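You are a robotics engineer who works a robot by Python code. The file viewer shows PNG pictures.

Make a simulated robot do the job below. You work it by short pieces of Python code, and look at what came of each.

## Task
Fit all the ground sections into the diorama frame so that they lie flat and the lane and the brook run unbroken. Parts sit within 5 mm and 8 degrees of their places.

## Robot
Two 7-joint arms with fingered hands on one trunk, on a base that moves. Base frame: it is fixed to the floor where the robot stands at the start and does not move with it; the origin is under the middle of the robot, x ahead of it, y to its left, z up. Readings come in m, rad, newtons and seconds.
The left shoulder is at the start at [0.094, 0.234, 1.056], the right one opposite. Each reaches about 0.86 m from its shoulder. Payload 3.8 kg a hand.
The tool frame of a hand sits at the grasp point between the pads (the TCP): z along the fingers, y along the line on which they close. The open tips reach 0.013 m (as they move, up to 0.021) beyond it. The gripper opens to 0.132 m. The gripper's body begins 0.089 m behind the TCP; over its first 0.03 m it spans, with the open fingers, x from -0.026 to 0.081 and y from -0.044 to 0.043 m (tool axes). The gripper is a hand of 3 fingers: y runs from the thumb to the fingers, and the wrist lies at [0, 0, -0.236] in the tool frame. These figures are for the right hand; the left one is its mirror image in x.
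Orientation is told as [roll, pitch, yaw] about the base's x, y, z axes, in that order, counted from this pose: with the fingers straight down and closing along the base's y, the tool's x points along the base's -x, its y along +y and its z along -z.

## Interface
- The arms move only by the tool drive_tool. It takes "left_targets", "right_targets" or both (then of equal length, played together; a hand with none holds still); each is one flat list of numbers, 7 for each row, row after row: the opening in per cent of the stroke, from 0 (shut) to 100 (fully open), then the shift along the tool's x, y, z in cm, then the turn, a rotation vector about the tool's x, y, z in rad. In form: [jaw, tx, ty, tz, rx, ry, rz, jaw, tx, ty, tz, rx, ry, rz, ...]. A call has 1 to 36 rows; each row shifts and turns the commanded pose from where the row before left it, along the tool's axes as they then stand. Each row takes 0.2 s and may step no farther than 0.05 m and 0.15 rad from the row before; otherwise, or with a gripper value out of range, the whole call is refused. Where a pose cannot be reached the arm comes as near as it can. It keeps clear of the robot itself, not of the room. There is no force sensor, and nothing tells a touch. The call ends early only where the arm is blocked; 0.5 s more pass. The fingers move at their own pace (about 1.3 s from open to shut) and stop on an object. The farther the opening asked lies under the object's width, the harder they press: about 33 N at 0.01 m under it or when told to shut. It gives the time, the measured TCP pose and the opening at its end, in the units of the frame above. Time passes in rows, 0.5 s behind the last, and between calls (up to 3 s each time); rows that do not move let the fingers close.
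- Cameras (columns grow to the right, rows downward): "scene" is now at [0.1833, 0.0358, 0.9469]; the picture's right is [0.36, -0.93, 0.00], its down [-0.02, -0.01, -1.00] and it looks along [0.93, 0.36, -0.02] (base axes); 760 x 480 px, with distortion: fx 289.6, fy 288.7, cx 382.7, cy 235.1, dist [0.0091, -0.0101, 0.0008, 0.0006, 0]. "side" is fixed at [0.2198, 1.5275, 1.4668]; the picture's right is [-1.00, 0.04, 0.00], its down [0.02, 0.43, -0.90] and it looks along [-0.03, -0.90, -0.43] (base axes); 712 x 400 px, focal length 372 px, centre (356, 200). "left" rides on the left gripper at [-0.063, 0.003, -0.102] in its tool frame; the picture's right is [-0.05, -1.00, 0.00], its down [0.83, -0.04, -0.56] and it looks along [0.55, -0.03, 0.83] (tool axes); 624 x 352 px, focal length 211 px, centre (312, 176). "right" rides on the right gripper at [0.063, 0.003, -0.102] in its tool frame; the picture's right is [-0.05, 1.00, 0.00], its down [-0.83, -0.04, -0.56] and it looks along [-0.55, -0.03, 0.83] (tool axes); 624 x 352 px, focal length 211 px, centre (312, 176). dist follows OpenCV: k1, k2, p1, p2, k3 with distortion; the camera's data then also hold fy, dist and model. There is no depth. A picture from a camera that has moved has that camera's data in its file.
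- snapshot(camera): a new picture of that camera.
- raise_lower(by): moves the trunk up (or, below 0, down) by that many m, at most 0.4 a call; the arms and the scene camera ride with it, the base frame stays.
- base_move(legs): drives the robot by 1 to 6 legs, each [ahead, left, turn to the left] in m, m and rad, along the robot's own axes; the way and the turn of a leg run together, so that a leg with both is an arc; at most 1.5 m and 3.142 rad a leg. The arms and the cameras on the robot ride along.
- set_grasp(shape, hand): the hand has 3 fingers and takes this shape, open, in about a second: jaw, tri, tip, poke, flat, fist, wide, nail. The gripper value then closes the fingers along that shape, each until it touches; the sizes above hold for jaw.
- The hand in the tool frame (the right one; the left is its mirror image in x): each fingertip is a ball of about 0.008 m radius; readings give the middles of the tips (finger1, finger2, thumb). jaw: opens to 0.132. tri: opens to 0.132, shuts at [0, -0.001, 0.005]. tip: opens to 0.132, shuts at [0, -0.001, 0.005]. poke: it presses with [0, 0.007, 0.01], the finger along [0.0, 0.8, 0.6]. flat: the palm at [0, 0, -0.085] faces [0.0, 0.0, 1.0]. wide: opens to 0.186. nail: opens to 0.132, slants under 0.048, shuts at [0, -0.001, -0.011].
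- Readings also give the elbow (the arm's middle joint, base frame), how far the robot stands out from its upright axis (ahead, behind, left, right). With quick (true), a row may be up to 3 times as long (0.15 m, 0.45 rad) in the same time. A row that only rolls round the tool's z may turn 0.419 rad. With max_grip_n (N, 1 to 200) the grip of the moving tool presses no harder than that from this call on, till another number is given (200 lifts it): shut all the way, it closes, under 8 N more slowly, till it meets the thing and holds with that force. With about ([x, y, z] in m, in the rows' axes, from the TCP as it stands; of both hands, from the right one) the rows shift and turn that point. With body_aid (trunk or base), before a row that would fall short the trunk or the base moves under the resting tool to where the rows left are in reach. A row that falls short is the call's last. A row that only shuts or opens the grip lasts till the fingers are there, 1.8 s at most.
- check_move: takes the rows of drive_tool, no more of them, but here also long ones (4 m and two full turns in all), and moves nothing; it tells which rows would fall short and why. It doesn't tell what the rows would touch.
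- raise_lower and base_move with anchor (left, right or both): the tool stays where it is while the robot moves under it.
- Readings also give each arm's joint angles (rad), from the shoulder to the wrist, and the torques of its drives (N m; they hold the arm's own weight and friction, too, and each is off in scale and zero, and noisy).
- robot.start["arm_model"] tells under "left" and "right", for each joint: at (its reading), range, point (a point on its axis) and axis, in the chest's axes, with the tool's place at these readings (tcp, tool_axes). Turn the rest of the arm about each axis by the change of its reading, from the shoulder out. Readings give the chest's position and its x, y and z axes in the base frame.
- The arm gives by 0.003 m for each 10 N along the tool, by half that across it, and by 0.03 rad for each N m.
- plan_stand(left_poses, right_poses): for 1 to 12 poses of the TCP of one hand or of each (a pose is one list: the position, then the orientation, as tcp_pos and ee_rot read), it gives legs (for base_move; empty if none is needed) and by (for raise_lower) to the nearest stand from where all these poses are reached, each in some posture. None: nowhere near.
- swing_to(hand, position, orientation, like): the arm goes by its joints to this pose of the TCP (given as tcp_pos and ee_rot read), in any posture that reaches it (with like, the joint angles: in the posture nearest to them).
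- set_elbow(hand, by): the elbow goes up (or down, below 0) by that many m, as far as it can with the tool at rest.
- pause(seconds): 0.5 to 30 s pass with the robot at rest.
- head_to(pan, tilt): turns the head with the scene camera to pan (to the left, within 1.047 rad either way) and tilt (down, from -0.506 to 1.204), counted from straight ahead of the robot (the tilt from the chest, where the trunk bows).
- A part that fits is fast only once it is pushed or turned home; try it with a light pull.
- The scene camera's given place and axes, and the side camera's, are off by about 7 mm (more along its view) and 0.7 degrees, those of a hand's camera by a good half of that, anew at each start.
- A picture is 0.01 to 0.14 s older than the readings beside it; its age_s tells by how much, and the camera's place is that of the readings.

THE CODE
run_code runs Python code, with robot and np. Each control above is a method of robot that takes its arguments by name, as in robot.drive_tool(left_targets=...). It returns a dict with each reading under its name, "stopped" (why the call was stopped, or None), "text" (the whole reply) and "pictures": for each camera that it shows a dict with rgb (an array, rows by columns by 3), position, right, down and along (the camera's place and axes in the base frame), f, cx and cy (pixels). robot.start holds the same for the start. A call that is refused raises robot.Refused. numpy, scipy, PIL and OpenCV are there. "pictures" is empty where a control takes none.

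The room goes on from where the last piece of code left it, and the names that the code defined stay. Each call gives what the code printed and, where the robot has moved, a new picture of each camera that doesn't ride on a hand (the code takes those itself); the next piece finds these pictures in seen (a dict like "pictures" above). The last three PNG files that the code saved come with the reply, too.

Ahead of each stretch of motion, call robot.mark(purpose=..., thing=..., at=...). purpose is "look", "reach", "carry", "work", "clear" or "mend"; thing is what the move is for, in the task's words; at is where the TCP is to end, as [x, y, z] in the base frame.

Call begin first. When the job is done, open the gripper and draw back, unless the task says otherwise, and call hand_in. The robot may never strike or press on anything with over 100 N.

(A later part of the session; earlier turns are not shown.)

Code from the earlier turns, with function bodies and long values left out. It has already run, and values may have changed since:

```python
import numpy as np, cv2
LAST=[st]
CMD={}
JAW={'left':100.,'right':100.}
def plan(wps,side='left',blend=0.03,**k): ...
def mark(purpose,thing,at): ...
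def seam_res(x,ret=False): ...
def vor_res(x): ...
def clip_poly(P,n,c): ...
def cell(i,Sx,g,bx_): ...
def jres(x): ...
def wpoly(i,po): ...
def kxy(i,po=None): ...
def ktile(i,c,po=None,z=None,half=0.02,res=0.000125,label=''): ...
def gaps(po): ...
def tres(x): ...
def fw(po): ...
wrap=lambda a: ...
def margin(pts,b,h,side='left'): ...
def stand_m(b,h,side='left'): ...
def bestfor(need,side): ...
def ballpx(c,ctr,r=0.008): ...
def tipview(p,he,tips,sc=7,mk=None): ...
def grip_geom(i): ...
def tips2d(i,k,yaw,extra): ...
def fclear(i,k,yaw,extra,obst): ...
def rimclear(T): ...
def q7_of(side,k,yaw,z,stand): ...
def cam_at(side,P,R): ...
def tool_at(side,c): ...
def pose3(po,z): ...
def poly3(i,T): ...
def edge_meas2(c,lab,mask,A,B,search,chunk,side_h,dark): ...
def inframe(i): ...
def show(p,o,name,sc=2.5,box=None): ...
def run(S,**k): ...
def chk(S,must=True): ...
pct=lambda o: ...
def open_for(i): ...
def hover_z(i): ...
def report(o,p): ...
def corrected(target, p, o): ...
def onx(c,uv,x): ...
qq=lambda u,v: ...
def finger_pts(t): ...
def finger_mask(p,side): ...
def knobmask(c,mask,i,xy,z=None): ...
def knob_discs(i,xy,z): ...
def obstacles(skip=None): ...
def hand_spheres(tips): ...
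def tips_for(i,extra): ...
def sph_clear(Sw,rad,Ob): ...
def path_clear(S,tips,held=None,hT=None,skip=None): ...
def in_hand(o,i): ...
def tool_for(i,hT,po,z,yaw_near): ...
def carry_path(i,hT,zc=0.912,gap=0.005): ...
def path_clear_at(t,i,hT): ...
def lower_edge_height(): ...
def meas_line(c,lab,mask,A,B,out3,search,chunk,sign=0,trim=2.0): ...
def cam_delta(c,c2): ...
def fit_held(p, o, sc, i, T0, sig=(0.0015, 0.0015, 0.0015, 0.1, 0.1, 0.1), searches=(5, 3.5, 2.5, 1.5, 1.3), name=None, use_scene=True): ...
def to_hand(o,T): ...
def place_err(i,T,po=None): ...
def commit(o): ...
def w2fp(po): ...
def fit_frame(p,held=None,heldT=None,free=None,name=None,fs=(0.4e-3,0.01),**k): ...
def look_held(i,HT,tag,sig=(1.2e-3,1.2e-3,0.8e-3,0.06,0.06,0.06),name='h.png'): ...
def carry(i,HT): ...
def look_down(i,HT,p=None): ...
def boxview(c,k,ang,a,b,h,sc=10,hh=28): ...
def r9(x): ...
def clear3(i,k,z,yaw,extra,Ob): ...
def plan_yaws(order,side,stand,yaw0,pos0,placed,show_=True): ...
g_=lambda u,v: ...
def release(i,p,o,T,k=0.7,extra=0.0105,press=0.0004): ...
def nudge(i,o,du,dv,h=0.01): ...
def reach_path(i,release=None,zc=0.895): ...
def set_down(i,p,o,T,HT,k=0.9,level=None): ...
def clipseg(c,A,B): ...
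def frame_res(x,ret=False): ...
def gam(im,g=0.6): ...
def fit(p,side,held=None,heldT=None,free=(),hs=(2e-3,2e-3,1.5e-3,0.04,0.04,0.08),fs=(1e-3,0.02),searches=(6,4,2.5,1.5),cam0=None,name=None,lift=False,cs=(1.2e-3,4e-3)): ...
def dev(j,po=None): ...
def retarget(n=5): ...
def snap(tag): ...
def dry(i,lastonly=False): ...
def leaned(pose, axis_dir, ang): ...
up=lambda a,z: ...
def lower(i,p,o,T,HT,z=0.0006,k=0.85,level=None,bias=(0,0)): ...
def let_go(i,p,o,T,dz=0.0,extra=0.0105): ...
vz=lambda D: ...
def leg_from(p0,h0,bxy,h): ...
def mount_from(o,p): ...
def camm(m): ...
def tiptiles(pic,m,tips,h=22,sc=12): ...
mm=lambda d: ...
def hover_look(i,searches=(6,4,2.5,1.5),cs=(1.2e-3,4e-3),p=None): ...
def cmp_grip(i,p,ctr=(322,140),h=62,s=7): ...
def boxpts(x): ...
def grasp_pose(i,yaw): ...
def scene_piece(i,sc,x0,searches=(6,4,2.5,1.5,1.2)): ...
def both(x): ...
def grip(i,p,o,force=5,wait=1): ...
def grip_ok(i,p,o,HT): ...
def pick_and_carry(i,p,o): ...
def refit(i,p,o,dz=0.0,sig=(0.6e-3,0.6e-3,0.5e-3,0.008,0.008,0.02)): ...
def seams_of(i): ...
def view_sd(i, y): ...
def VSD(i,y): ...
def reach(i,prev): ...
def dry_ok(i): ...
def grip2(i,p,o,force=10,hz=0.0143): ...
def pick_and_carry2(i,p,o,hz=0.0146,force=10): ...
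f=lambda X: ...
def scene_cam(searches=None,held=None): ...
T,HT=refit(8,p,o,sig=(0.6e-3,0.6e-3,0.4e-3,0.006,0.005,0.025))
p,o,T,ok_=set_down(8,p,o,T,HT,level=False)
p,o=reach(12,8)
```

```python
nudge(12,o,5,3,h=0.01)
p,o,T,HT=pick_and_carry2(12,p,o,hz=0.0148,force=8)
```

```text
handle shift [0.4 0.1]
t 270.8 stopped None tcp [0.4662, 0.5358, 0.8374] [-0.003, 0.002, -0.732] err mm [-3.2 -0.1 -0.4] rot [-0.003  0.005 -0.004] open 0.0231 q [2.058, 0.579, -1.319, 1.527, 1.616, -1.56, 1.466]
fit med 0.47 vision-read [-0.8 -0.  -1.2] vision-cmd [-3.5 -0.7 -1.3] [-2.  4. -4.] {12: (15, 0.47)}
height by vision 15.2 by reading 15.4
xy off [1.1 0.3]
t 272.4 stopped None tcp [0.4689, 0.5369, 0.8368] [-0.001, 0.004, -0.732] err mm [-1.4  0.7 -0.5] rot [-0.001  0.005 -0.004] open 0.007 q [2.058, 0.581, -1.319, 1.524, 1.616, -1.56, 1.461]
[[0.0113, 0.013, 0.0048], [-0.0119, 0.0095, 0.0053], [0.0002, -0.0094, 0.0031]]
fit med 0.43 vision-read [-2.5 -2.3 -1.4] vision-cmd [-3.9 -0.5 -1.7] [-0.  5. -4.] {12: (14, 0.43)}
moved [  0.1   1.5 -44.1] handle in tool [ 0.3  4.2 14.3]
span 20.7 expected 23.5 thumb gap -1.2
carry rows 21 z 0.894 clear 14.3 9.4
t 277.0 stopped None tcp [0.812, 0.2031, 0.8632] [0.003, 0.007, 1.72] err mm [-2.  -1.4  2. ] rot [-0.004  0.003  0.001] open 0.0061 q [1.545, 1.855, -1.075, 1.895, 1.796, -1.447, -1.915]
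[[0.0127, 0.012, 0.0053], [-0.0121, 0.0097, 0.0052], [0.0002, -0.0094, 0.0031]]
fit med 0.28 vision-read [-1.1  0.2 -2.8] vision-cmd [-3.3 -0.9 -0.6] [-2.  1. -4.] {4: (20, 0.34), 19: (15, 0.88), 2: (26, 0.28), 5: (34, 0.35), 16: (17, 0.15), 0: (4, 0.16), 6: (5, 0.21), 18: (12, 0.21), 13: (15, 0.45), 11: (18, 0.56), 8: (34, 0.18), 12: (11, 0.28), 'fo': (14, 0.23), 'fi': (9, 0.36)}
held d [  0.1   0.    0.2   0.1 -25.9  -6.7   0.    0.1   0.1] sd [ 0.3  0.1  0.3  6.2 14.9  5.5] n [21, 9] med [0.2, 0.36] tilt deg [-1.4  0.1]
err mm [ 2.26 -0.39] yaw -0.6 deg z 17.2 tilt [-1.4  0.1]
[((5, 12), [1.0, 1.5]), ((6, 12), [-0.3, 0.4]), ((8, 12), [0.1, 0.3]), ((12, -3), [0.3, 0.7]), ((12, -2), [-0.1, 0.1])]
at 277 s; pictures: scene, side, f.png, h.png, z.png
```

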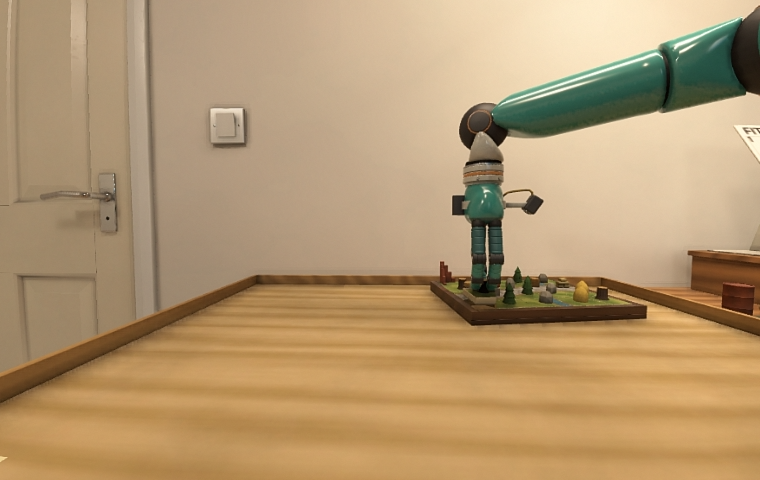

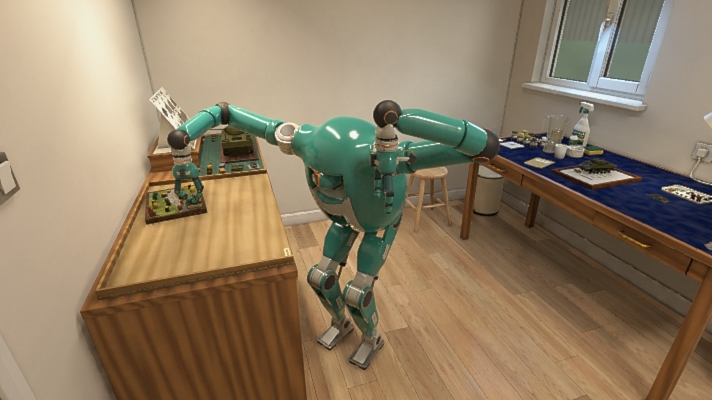

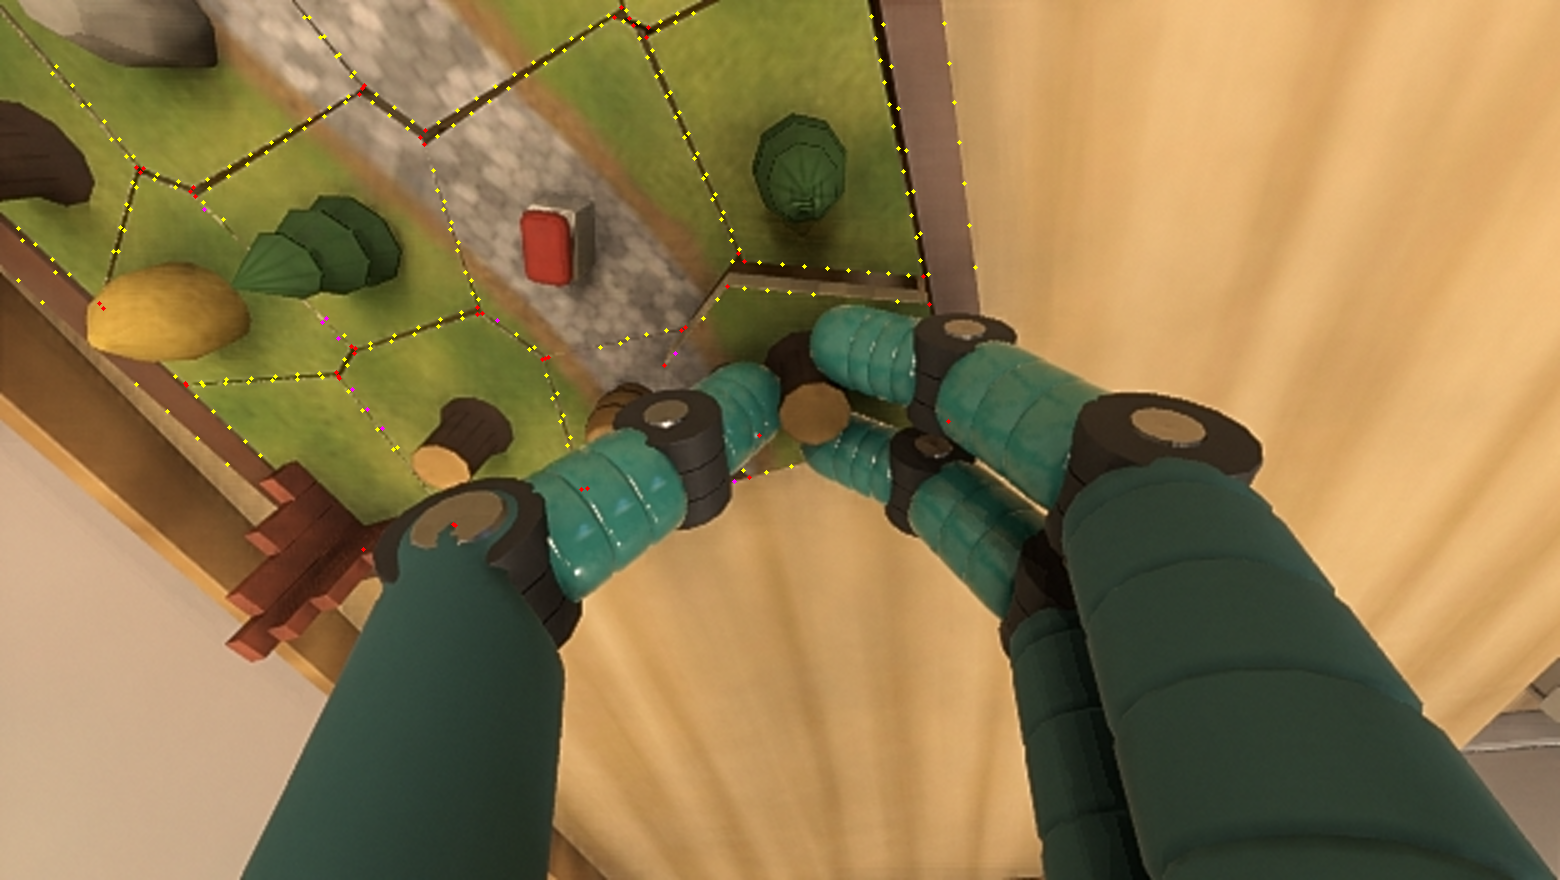

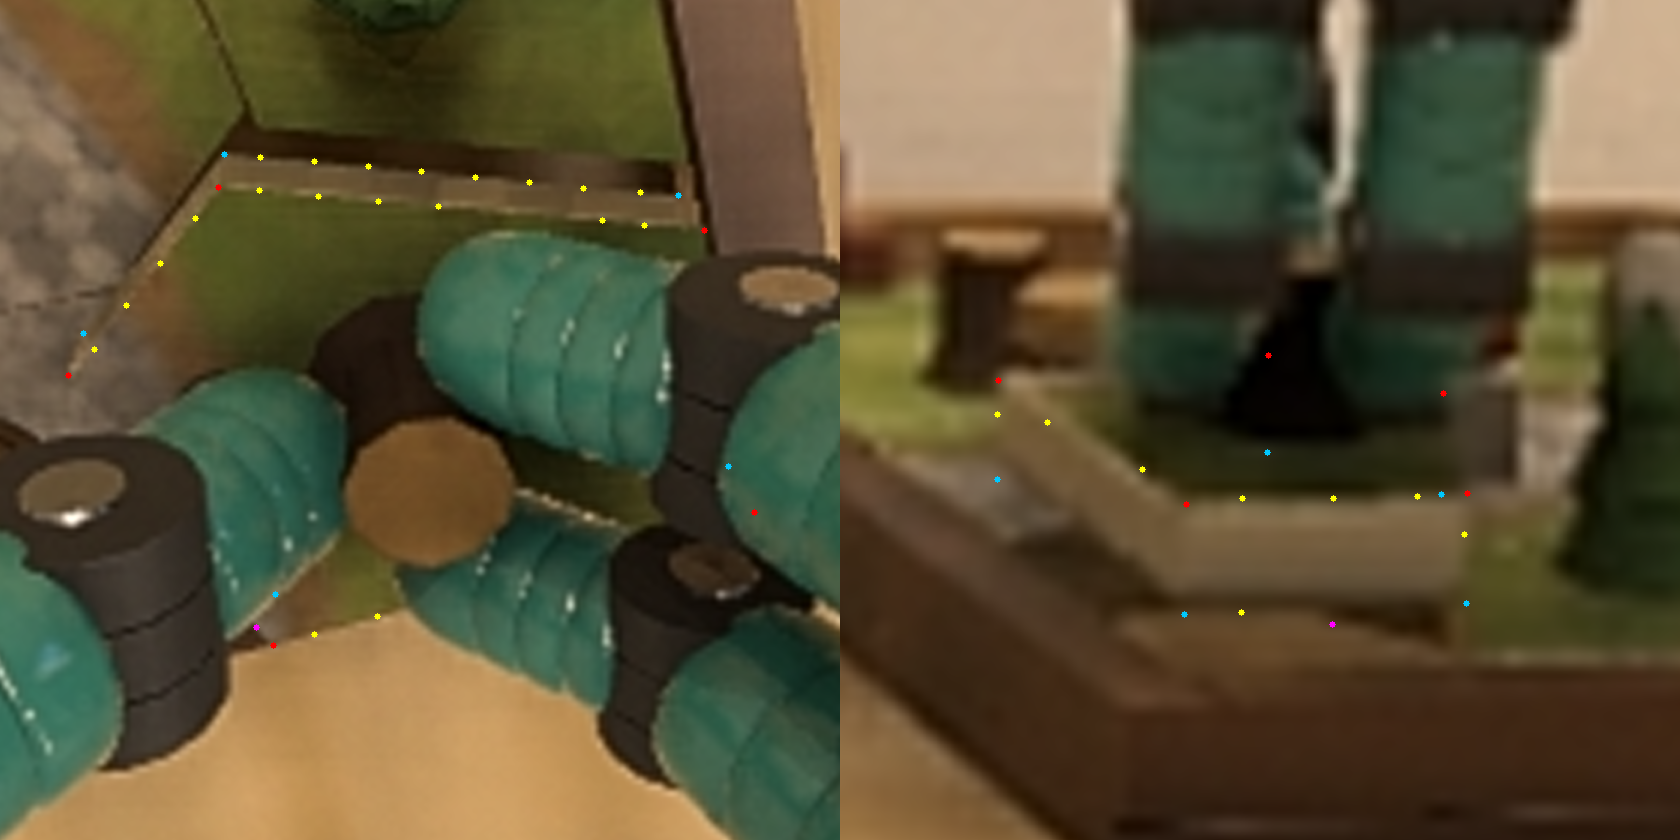

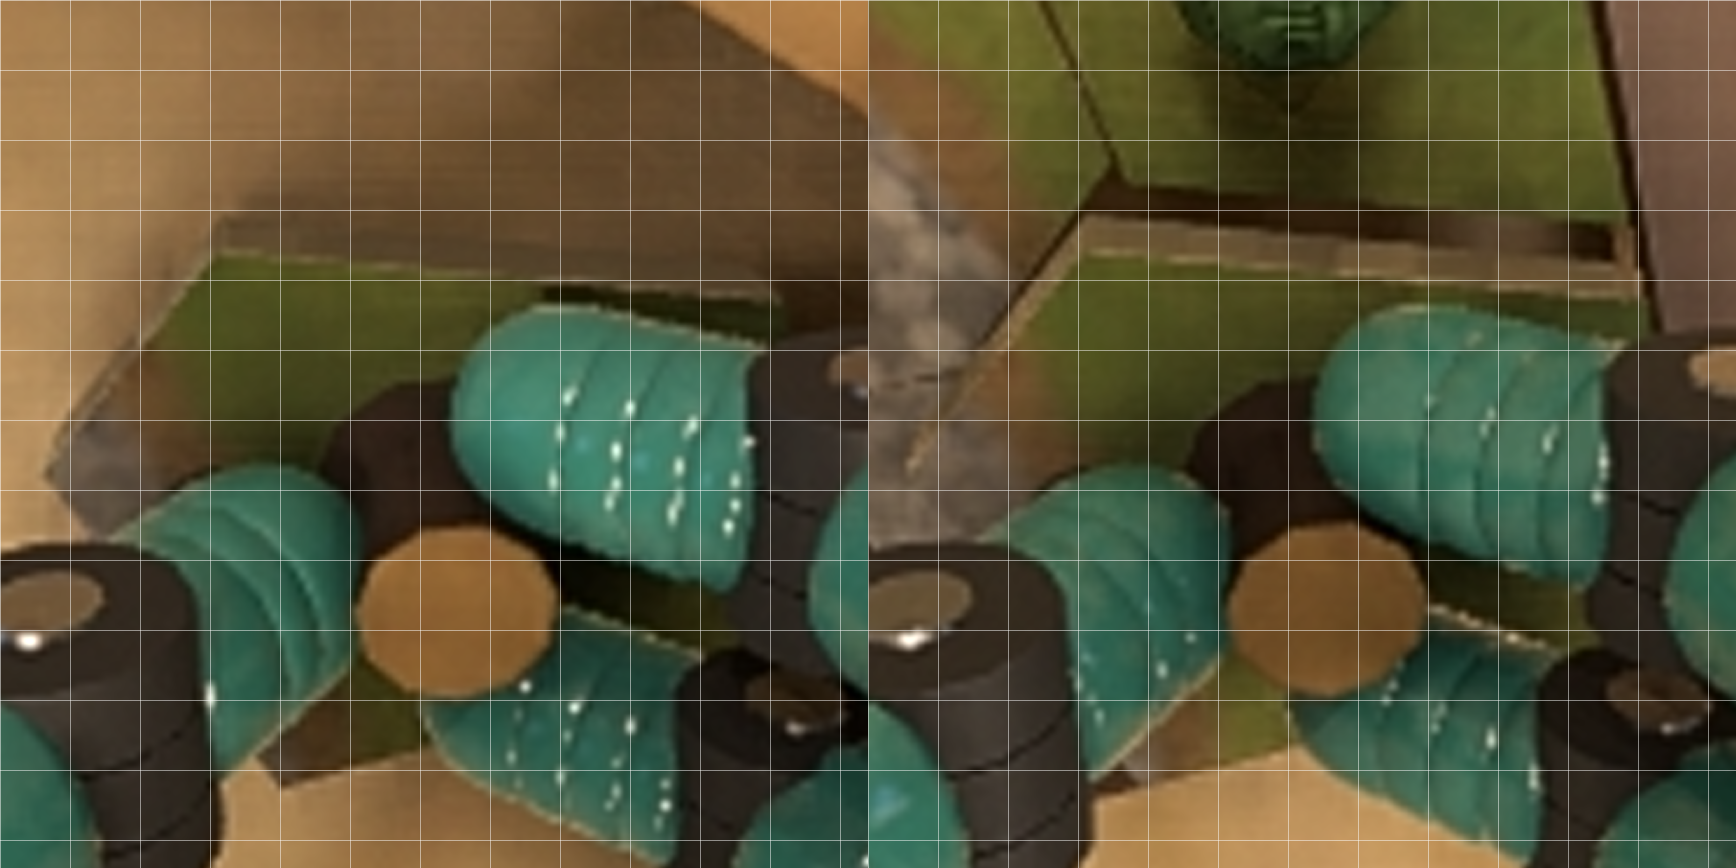

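```python
T,HT=refit(12,p,o,sig=(0.6e-3,0.6e-3,0.4e-3,0.006,0.006,0.025))
```

```text
as gripped err mm [ 1.73 -0.16] yaw -0.2 deg z 17.1 tilt [0.1 0.1]
held d [ 0.3  0.1 -0.1 -0.5 -2.   1.3 -0.  -0.1 -0.1] sd [0.2 0.1 0.2 4.2 5.7 3.6] n [21, 8] med [0.21, 0.34] tilt deg [-0.   0.2]
err mm [ 2.02 -0.22] yaw -0.2 deg z 17.0 tilt [-0.   0.2]
at 277 s; pictures: h.png
```

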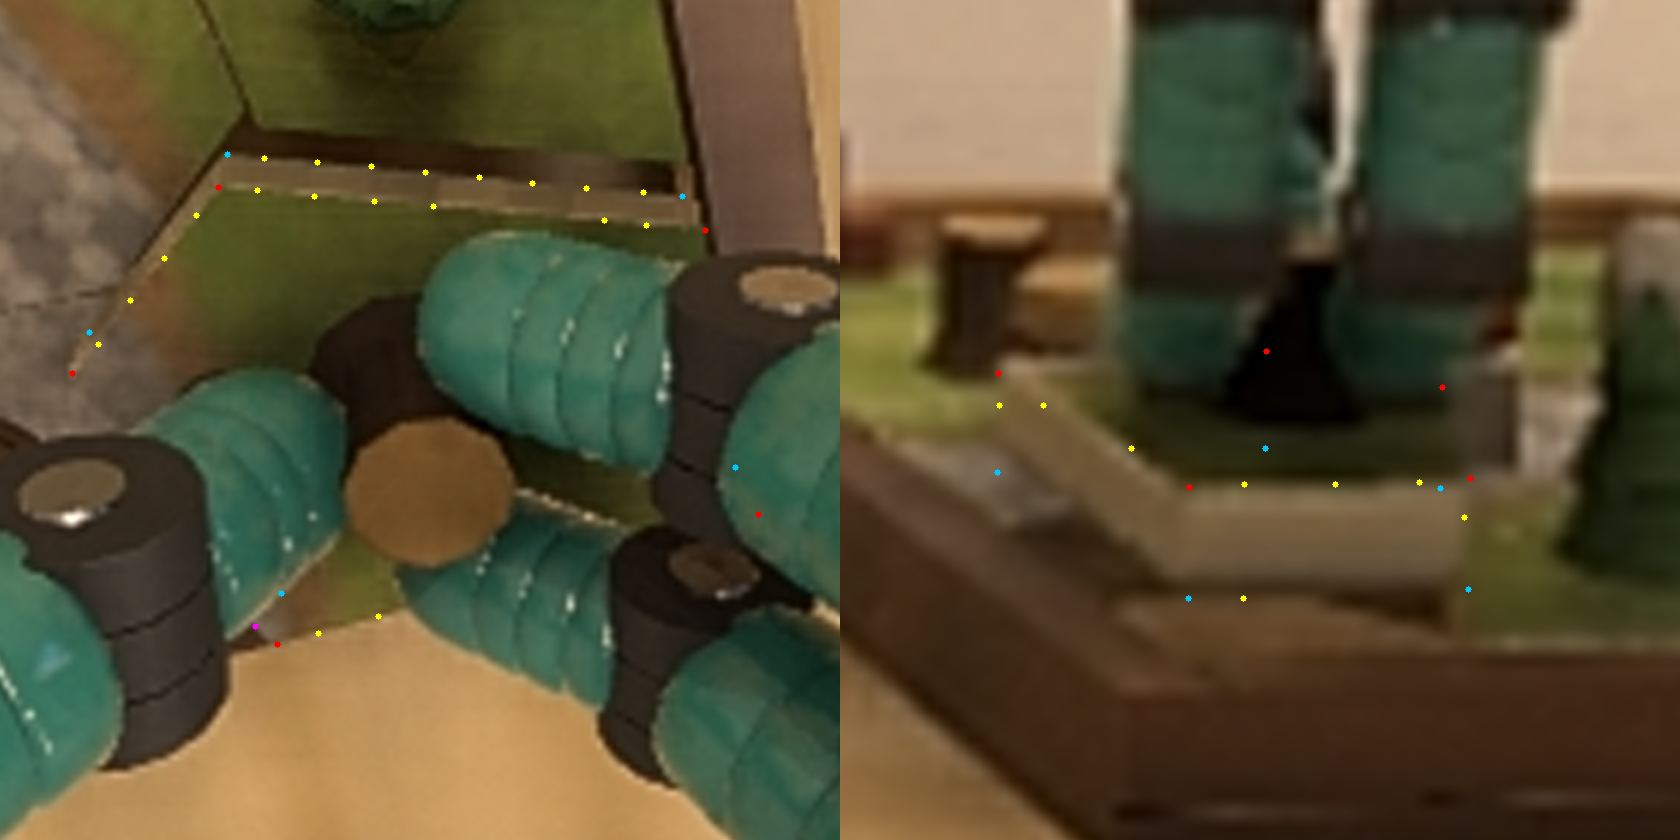

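```python
p,o,T,ok_=set_down(12,p,o,T,HT,level=False); print(ok_, dev(12))
```

```text
tightest seams [((6, 12), [-0.2, 0.5]), ((12, -2), [-0.0, 0.2]), ((8, 12), [0.1, 0.3]), ((12, -3), [0.2, 0.6]), ((5, 12), [1.0, 1.6])]
t 278.2 stopped None tcp [0.8111, 0.2039, 0.8455] [0.003, 0.007, 1.719] err mm [-1.2 -0.2  1.2] rot [-0.004  0.003 -0.003] open 0.0061 q [1.515, 1.847, -1.091, 1.909, 1.775, -1.403, -1.902]
[[0.0127, 0.012, 0.0053], [-0.0121, 0.0097, 0.0052], [0.0002, -0.0094, 0.0031]]
fit med 0.23 vision-read [-2.   0.3 -1.5] vision-cmd [-3.6 -0.1 -0.2] [ -0.   4. -10.] {4: (18, 0.1), 19: (17, 1.3), 2: (28, 0.23), 5: (43, 0.35), 16: (18, 0.2), 0: (2, 0.12), 6: (7, 0.42), 18: (5, 0.15), 13: (18, 0.83), 11: (17, 0.42), 8: (32, 0.19), 12: (11, 0.18), 'fo': (14, 0.2), 'fi': (8, 0.33)}
in hand [ 0.1  0.1 -0.  -0.4 -1.8  5.7] err mm [0.13 0.86] yaw -0.7 deg z 0.6 tilt [ 0.2 -0.1] others {0: [0.0, 0.2, 0.1], 6: [0.3, 0.5, -2.0], 8: [0.0, -0.3, -4.9]}
t 279.7 stopped None tcp [0.8094, 0.2033, 0.8437] [0.003, 0.007, 1.719] err mm [-3.1 -0.2  0.4] rot [-0.004  0.003 -0.003] open 0.0175 q [1.511, 1.85, -1.091, 1.911, 1.775, -1.4, -1.904]
[[0.0119, 0.0165, 0.0043], [-0.0113, 0.0157, 0.0062], [0.0005, -0.0165, 0.0043]]
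fit med 0.22 vision-read [-1.  -0.1 -0.7] vision-cmd [-3.5 -0.5 -0.1] [ -1.   4. -10.] {4: (18, 0.16), 19: (17, 1.19), 2: (30, 0.29), 5: (41, 0.3), 16: (20, 0.16), 0: (2, 0.04), 6: (7, 0.2), 18: (6, 0.02), 13: (13, 0.34), 11: (19, 0.4), 8: (30, 0.26), 12: (10, 0.13), 'fo': (16, 0.21), 'fi': (12, 0.11)}
rest err mm [ 0.2  -0.33] yaw -0.8 deg z 0.0 tilt [0. 0.]
tightest seams [((1, -4), [-0.8, -1.1]), ((3, -4), [-1.0, -1.0]), ((10, -2), [-0.8, -0.9]), ((9, 14), [0.1, -0.7]), ((15, -1), [-0.4, -0.5])]
True [0.1, -0.3, -0.4]
at 280 s; pictures: scene, side, f.png, r.png
```

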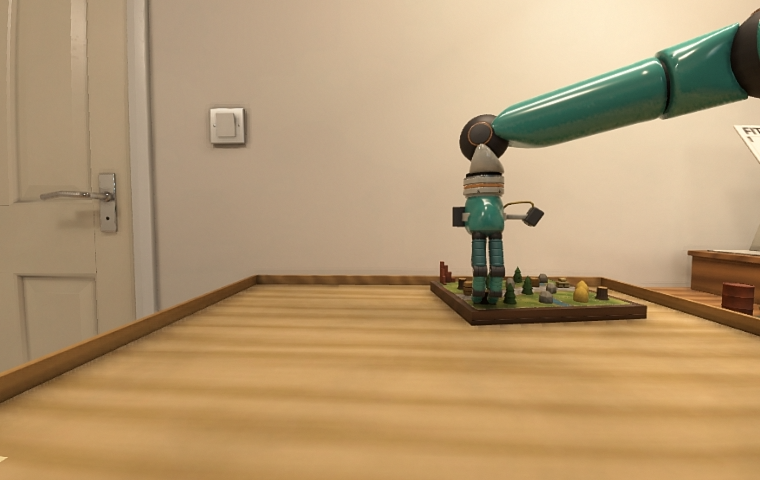

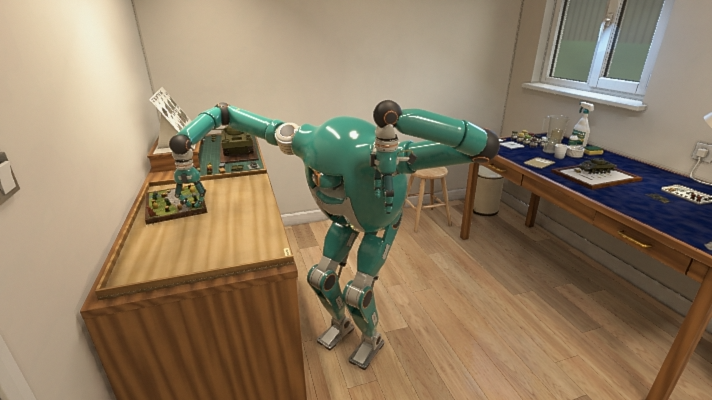

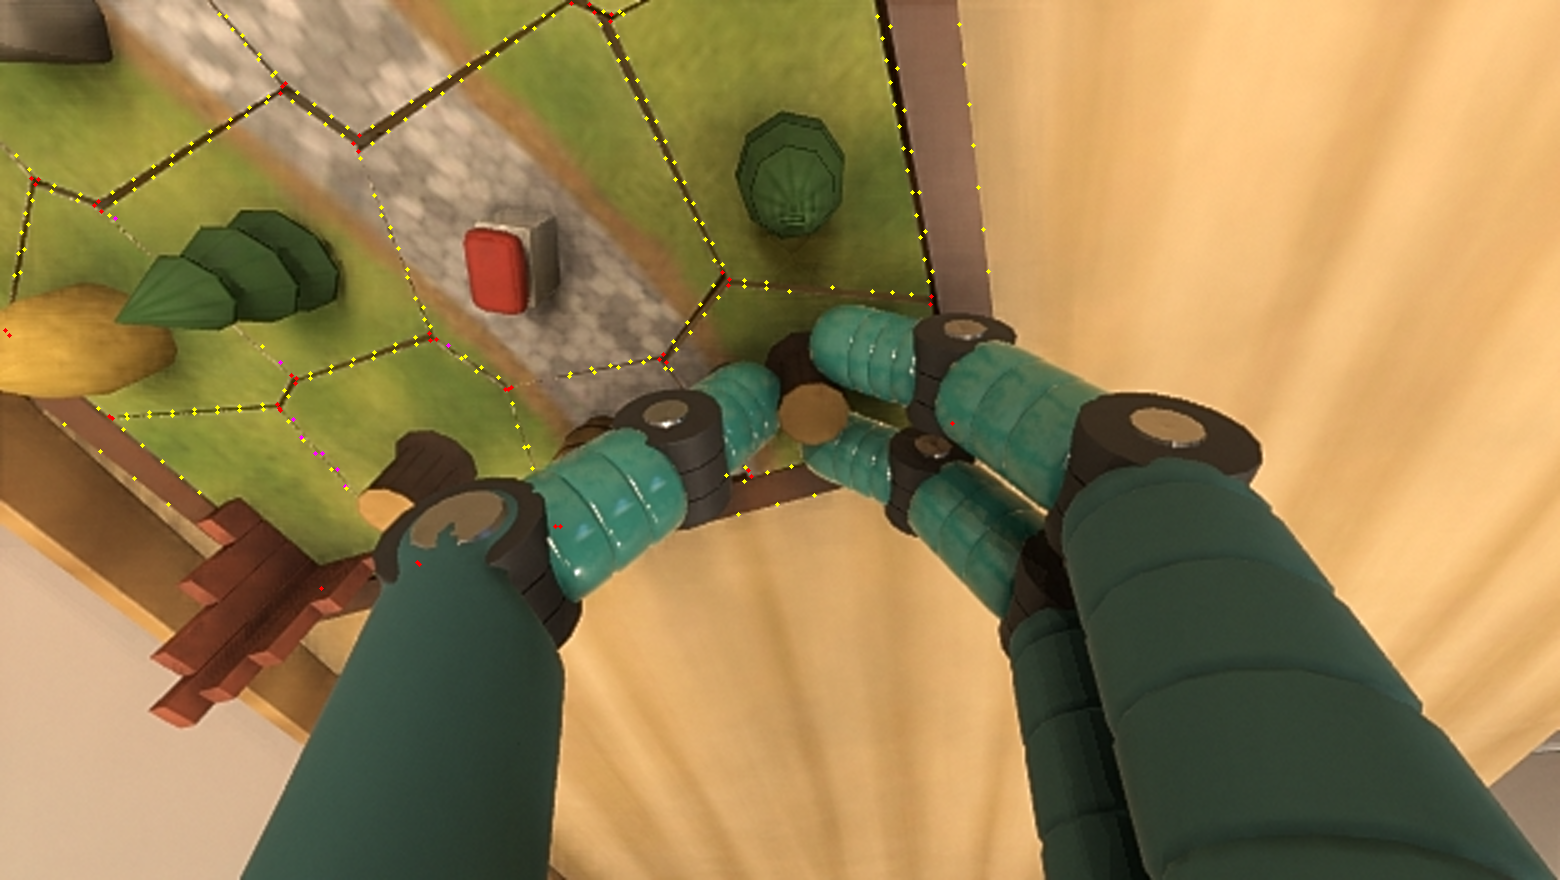

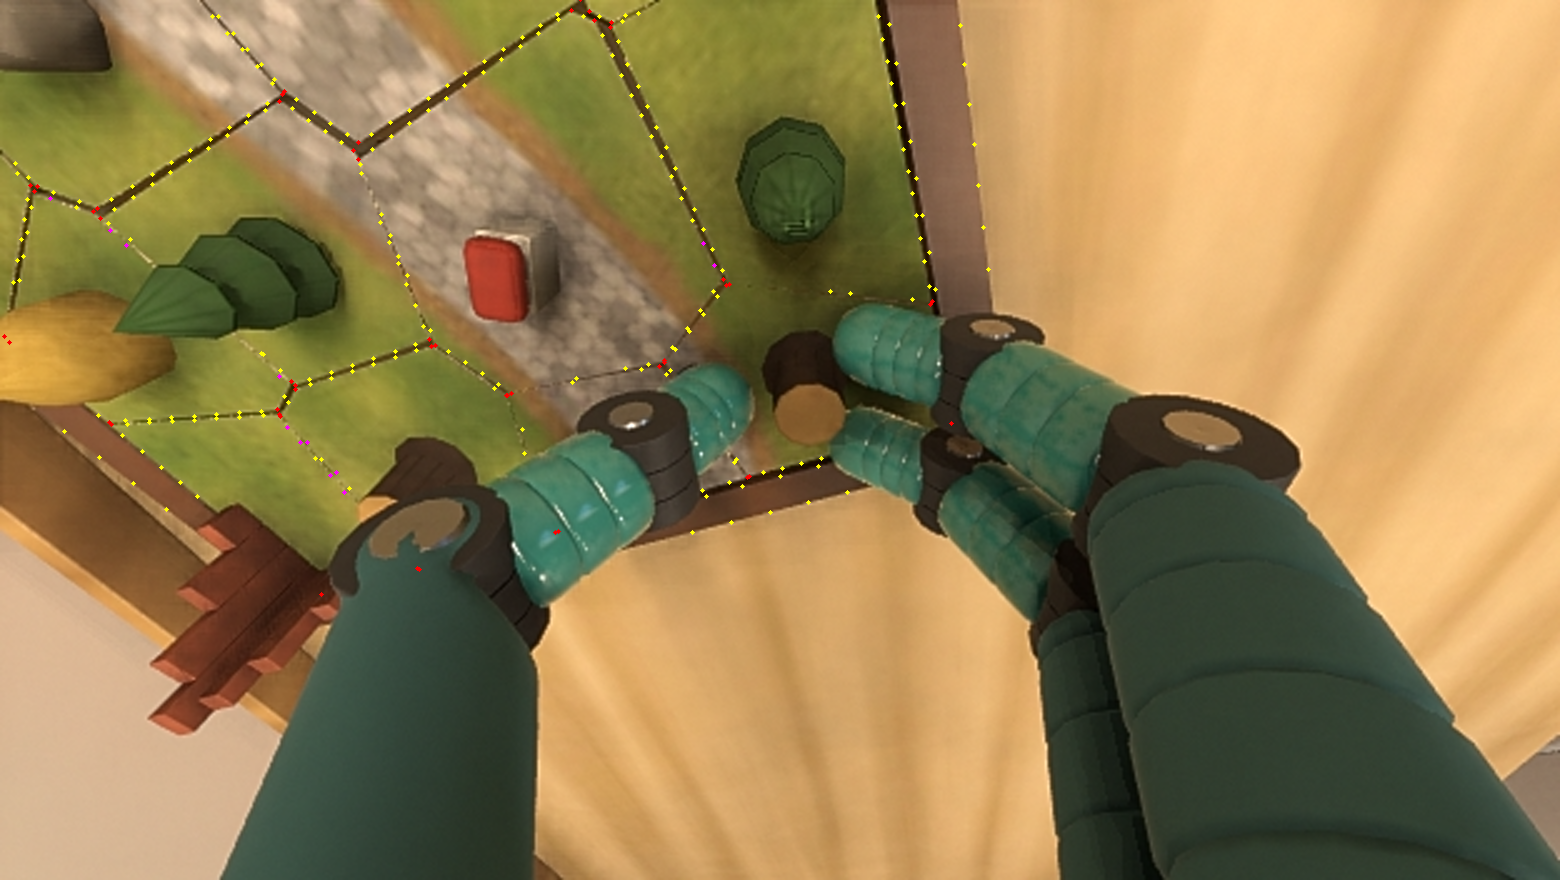

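```python
c=CMD['right'].copy(); j=JAW['right']
w1=np.r_[c[:2],0.93,c[3:6],j]
w2=np.r_[0.765,0.09,0.985,0,0,0.45,100]
S=plan([w1,w2],side='right',blend=0.03)
print(S.round(3)); print(path_clear(S,LAST[0]['right_fingertips'],skip=12)); print(chk(S))
```

```text
[[ 8.1200e-01  2.0300e-01  8.6100e-01 -0.0000e+00  4.0000e-03  1.7220e+00
   1.2595e+01]
 [ 8.1200e-01  2.0300e-01  8.9300e-01 -0.0000e+00  4.0000e-03  1.7220e+00
   1.2595e+01]
 [ 8.1000e-01  1.9700e-01  9.2600e-01 -0.0000e+00  4.0000e-03  1.6460e+00
   1.7789e+01]
 [ 8.0500e-01  1.8500e-01  9.3800e-01 -0.0000e+00  3.0000e-03  1.5160e+00
   2.6783e+01]
 [ 8.0000e-01  1.7300e-01  9.4500e-01 -0.0000e+00  3.0000e-03  1.3850e+00
   3.5777e+01]
 [ 7.9500e-01  1.6200e-01  9.5000e-01 -0.0000e+00  2.0000e-03  1.2540e+00
   4.4771e+01]
 [ 7.9000e-01  1.5000e-01  9.5600e-01 -0.0000e+00  2.0000e-03  1.1230e+00
   5.3765e+01]
 [ 7.8500e-01  1.3800e-01  9.6200e-01 -0.0000e+00  2.0000e-03  9.9200e-01
   6.2759e+01]
 [ 7.8000e-01  1.2700e-01  9.6700e-01 -0.0000e+00  1.0000e-03  8.6100e-01
   7.1754e+01]
 [ 7.7500e-01  1.1500e-01  9.7300e-01 -0.0000e+00  1.0000e-03  7.3000e-01
   8.0748e+01]
 [ 7.7100e-01  1.0300e-01  9.7800e-01 -0.0000e+00  0.0000e+00  6.0100e-01
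   8.9616e+01]
 [ 7.6700e-01  9.5000e-02  9.8300e-01 -0.0000e+00  0.0000e+00  5.0400e-01
   9.6279e+01]
 [ 7.6500e-01  9.0000e-02  9.8500e-01  0.0000e+00  0.0000e+00  4.5000e-01
   1.0000e+02]]
(np.float64(0.009848143938645606), 1)
True
at 280 s; pictures: scene, side
```

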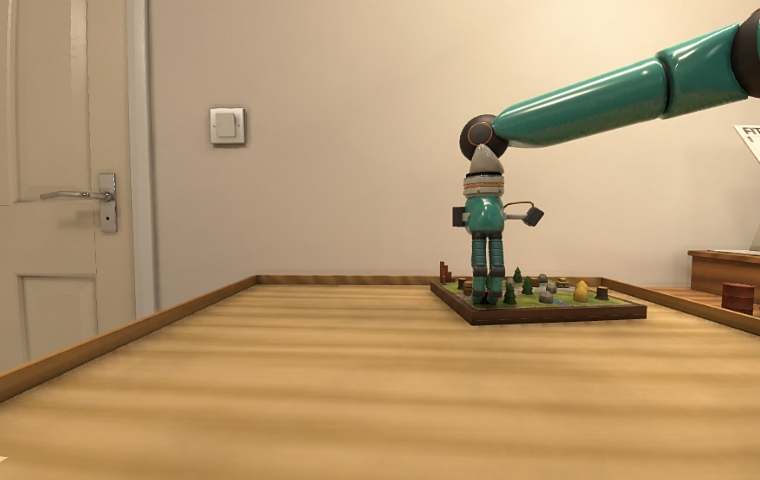

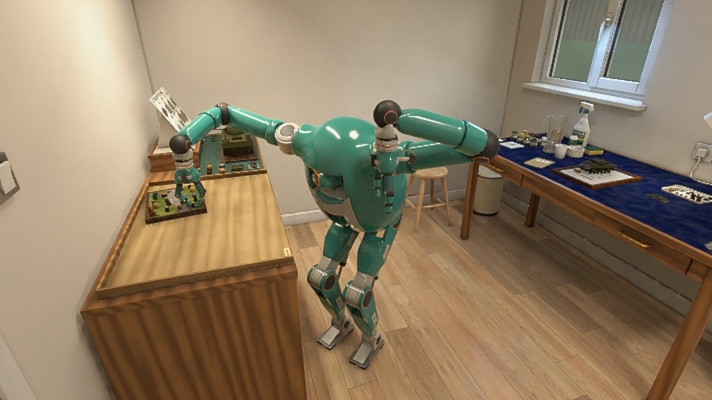

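```python
S=plan([w1,w2],side='right',blend=0.03,vz=lambda D: np.where(D[:,2]<0.868,0.014,0.042))
print(path_clear(S,LAST[0]['right_fingertips'],skip=12)); chk(S)
mark('clear','ground section',w2[:6]); r=run(S)
p=snap('final')
from PIL import Image
im=Image.fromarray(p['rgb']); im.resize((im.width*3,im.height*3),Image.LANCZOS).save('final.png')
```

```text
(np.float64(0.008606277886075975), 1)
t 283.0 stopped None tcp [0.7621, 0.091, 0.9864] [0.0, 0.0, 0.447] err mm [-2.9  1.   1.4] rot [ 0.     0.    -0.003] open 0.1308 q [1.728, 2.3, -1.016, 2.068, 2.068, -1.651, -0.813]
at 283 s; pictures: scene, side, final.png
```

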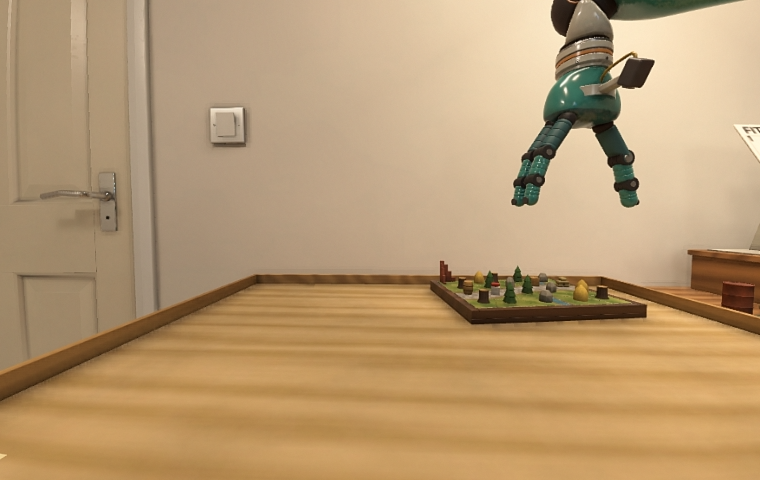

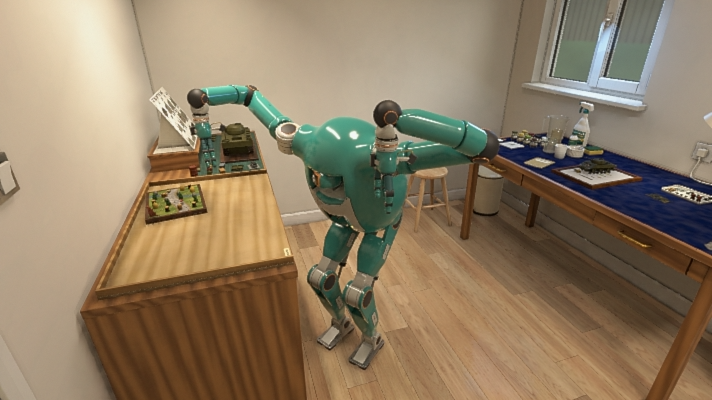

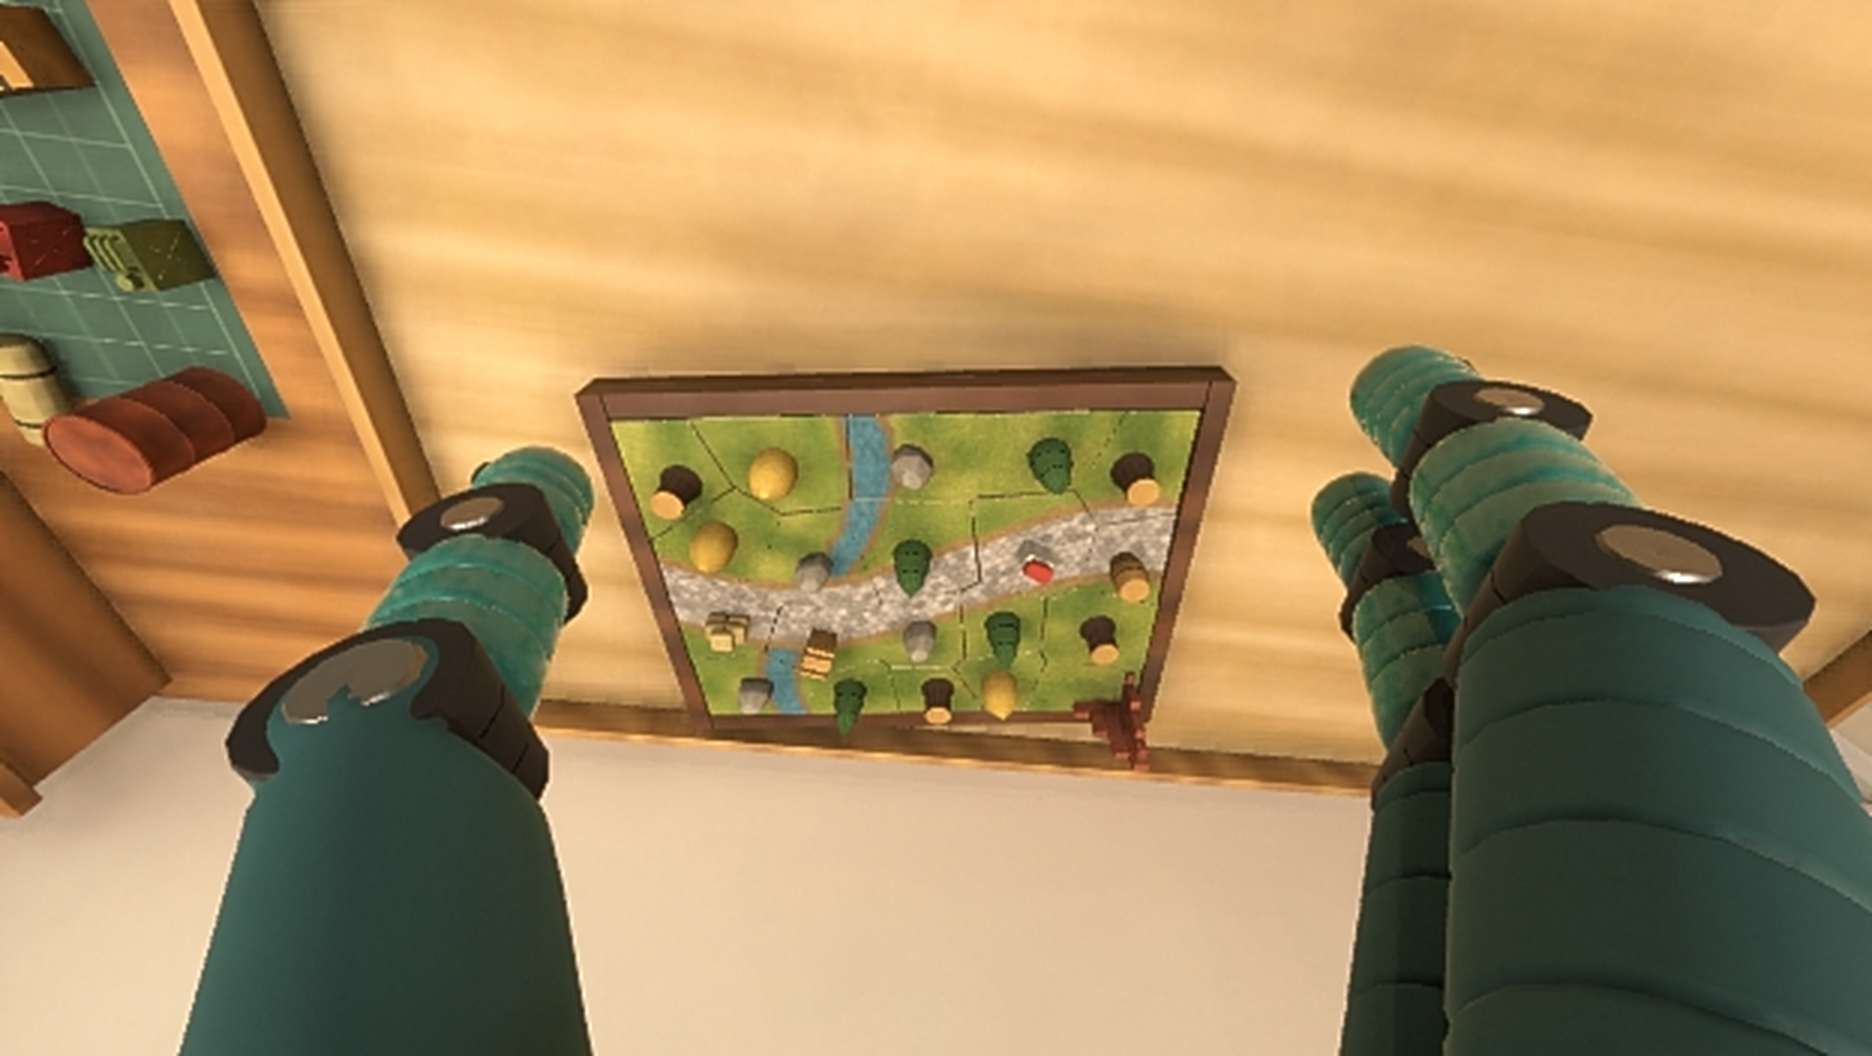

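```python
import cv2
def avg(cam,n=6):
    return np.mean([robot.snapshot(camera=cam)['pictures'][cam]['rgb'].astype(float) for _ in range(n)],0).clip(0,255).astype(np.uint8)
a=avg('right'); s=avg('scene')
A=a[112:264,184:420][::-1,::-1]
Image.fromarray(np.ascontiguousarray(A)).resize((A.shape[1]*7,A.shape[0]*7),Image.LANCZOS).save('top.png')
B=s[252:332,422:656]
Image.fromarray(np.ascontiguousarray(B)).resize((B.shape[1]*8,B.shape[0]*8),Image.LANCZOS).save('low.png')
for j_ in range(19): print(j_,dev(j_))
```

```text
0 [-0.6, 0.3, 0.0]
1 [-0.3, -1.4, -0.2]
2 [0.5, -0.0, 1.1]
3 [0.6, -1.4, 0.1]
4 [-0.5, -0.4, -0.0]
5 [0.5, -0.2, 1.9]
6 [0.5, 0.0, 0.8]
7 [0.5, -0.6, -0.5]
8 [-0.2, 0.1, 0.4]
9 [0.6, 0.1, -0.1]
10 [-1.1, -0.3, -0.1]
11 [0.0, -0.4, 1.0]
12 [0.1, -0.3, -0.4]
13 [0.7, 0.5, 0.2]
14 [0.1, -1.1, 1.0]
15 [0.7, -0.4, -0.1]
16 [-0.5, -1.0, 0.4]
17 [0.2, -0.7, -0.0]
18 [0.1, -0.7, 0.7]
at 283 s; pictures: top.png, low.png
```

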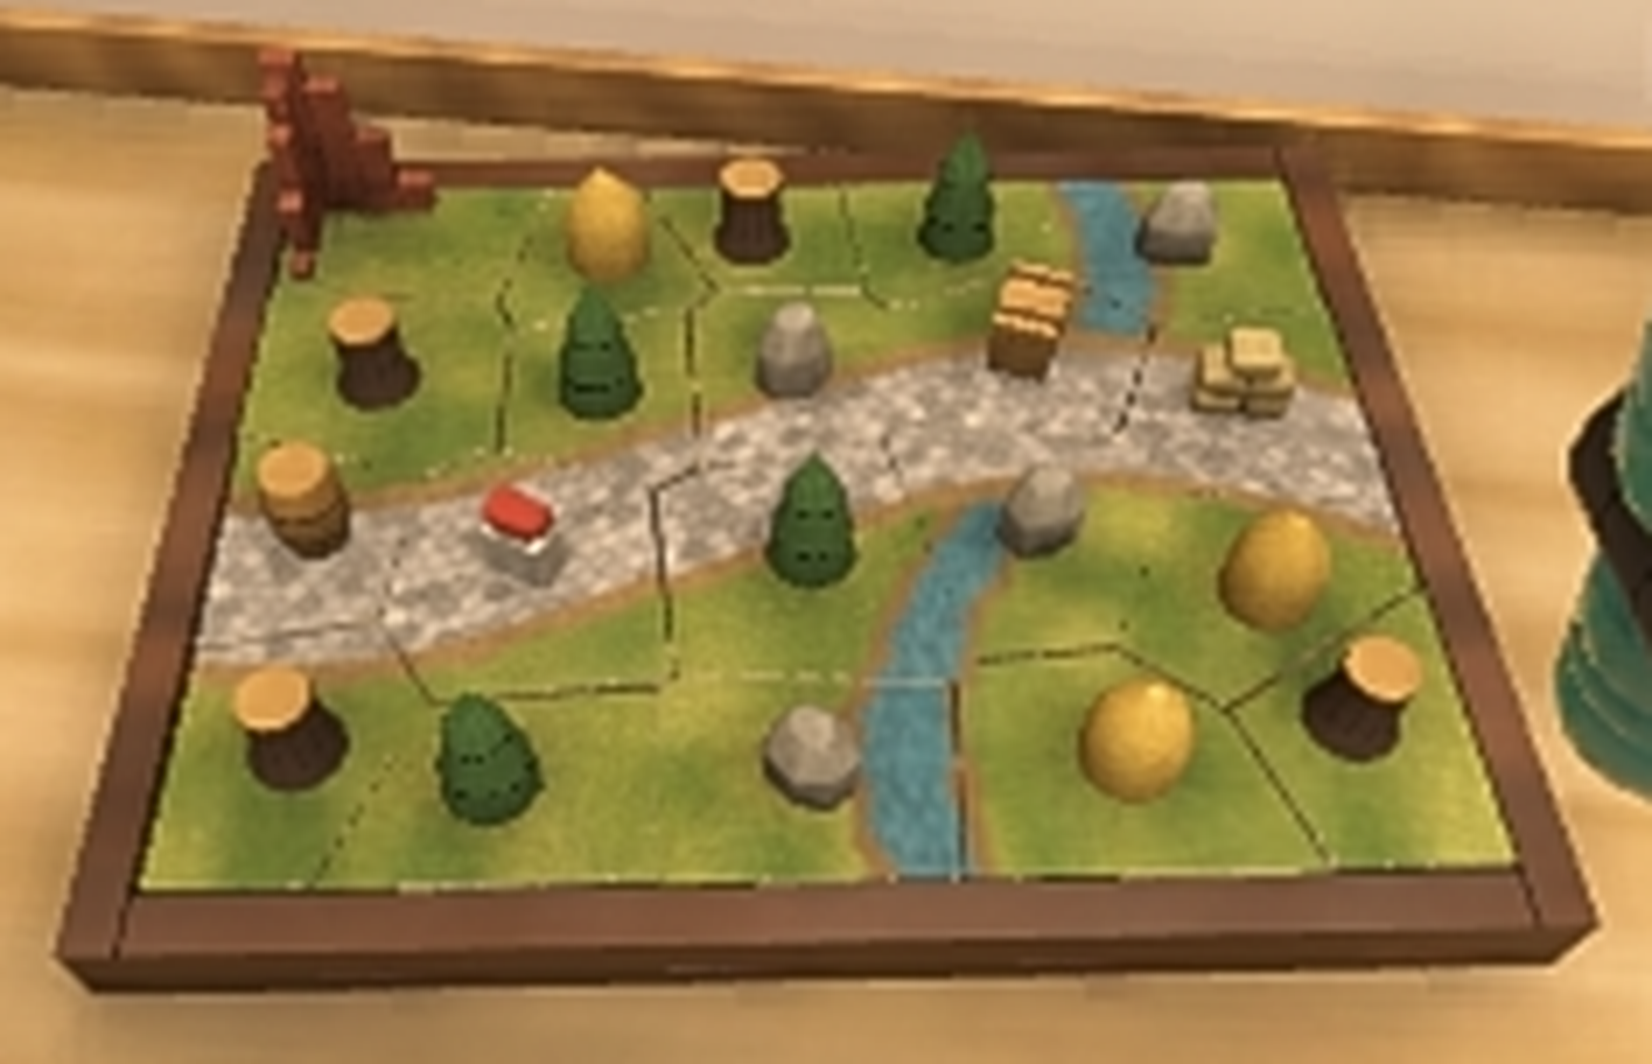

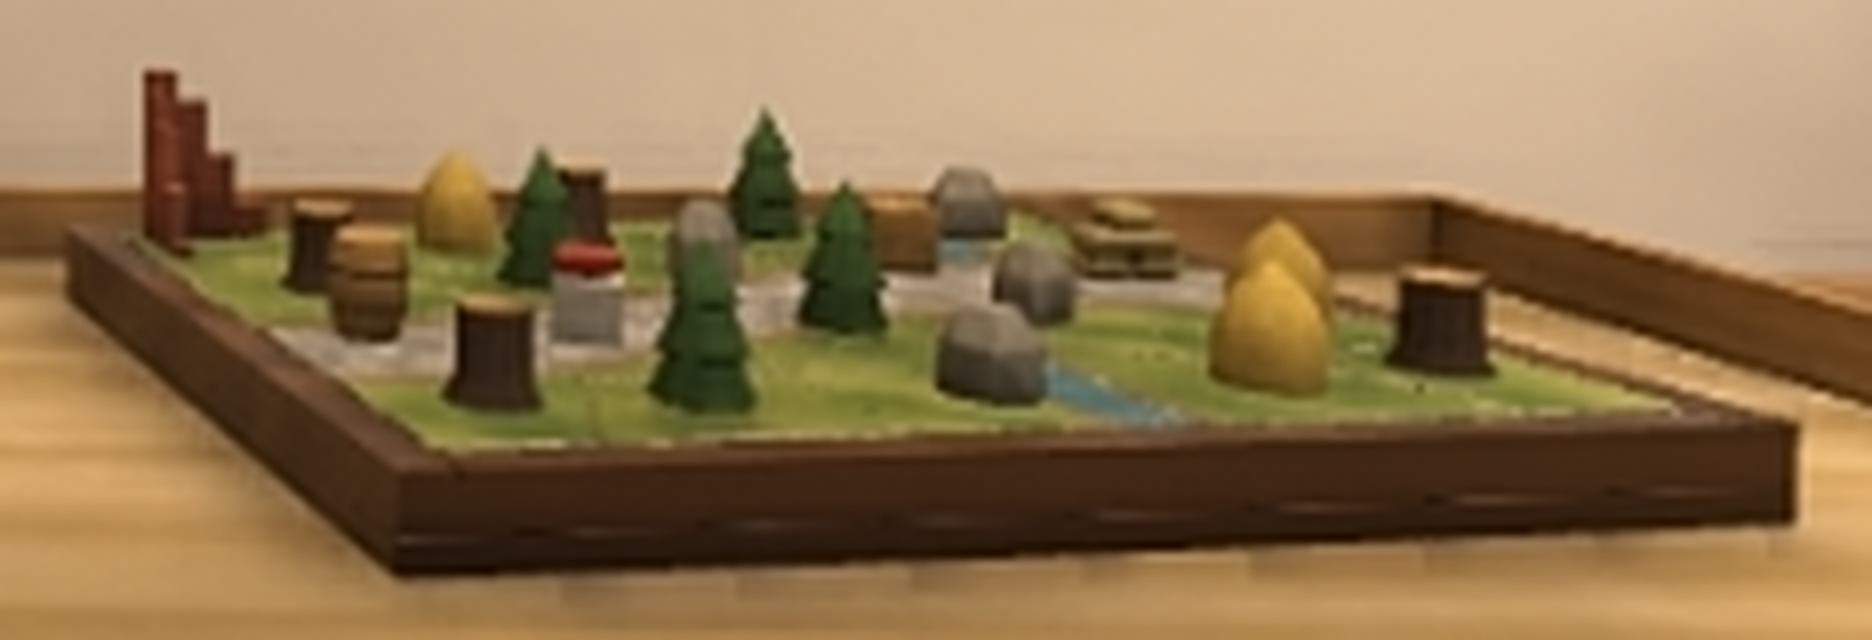

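Request:
hand_in()

```text
Handed in.
```

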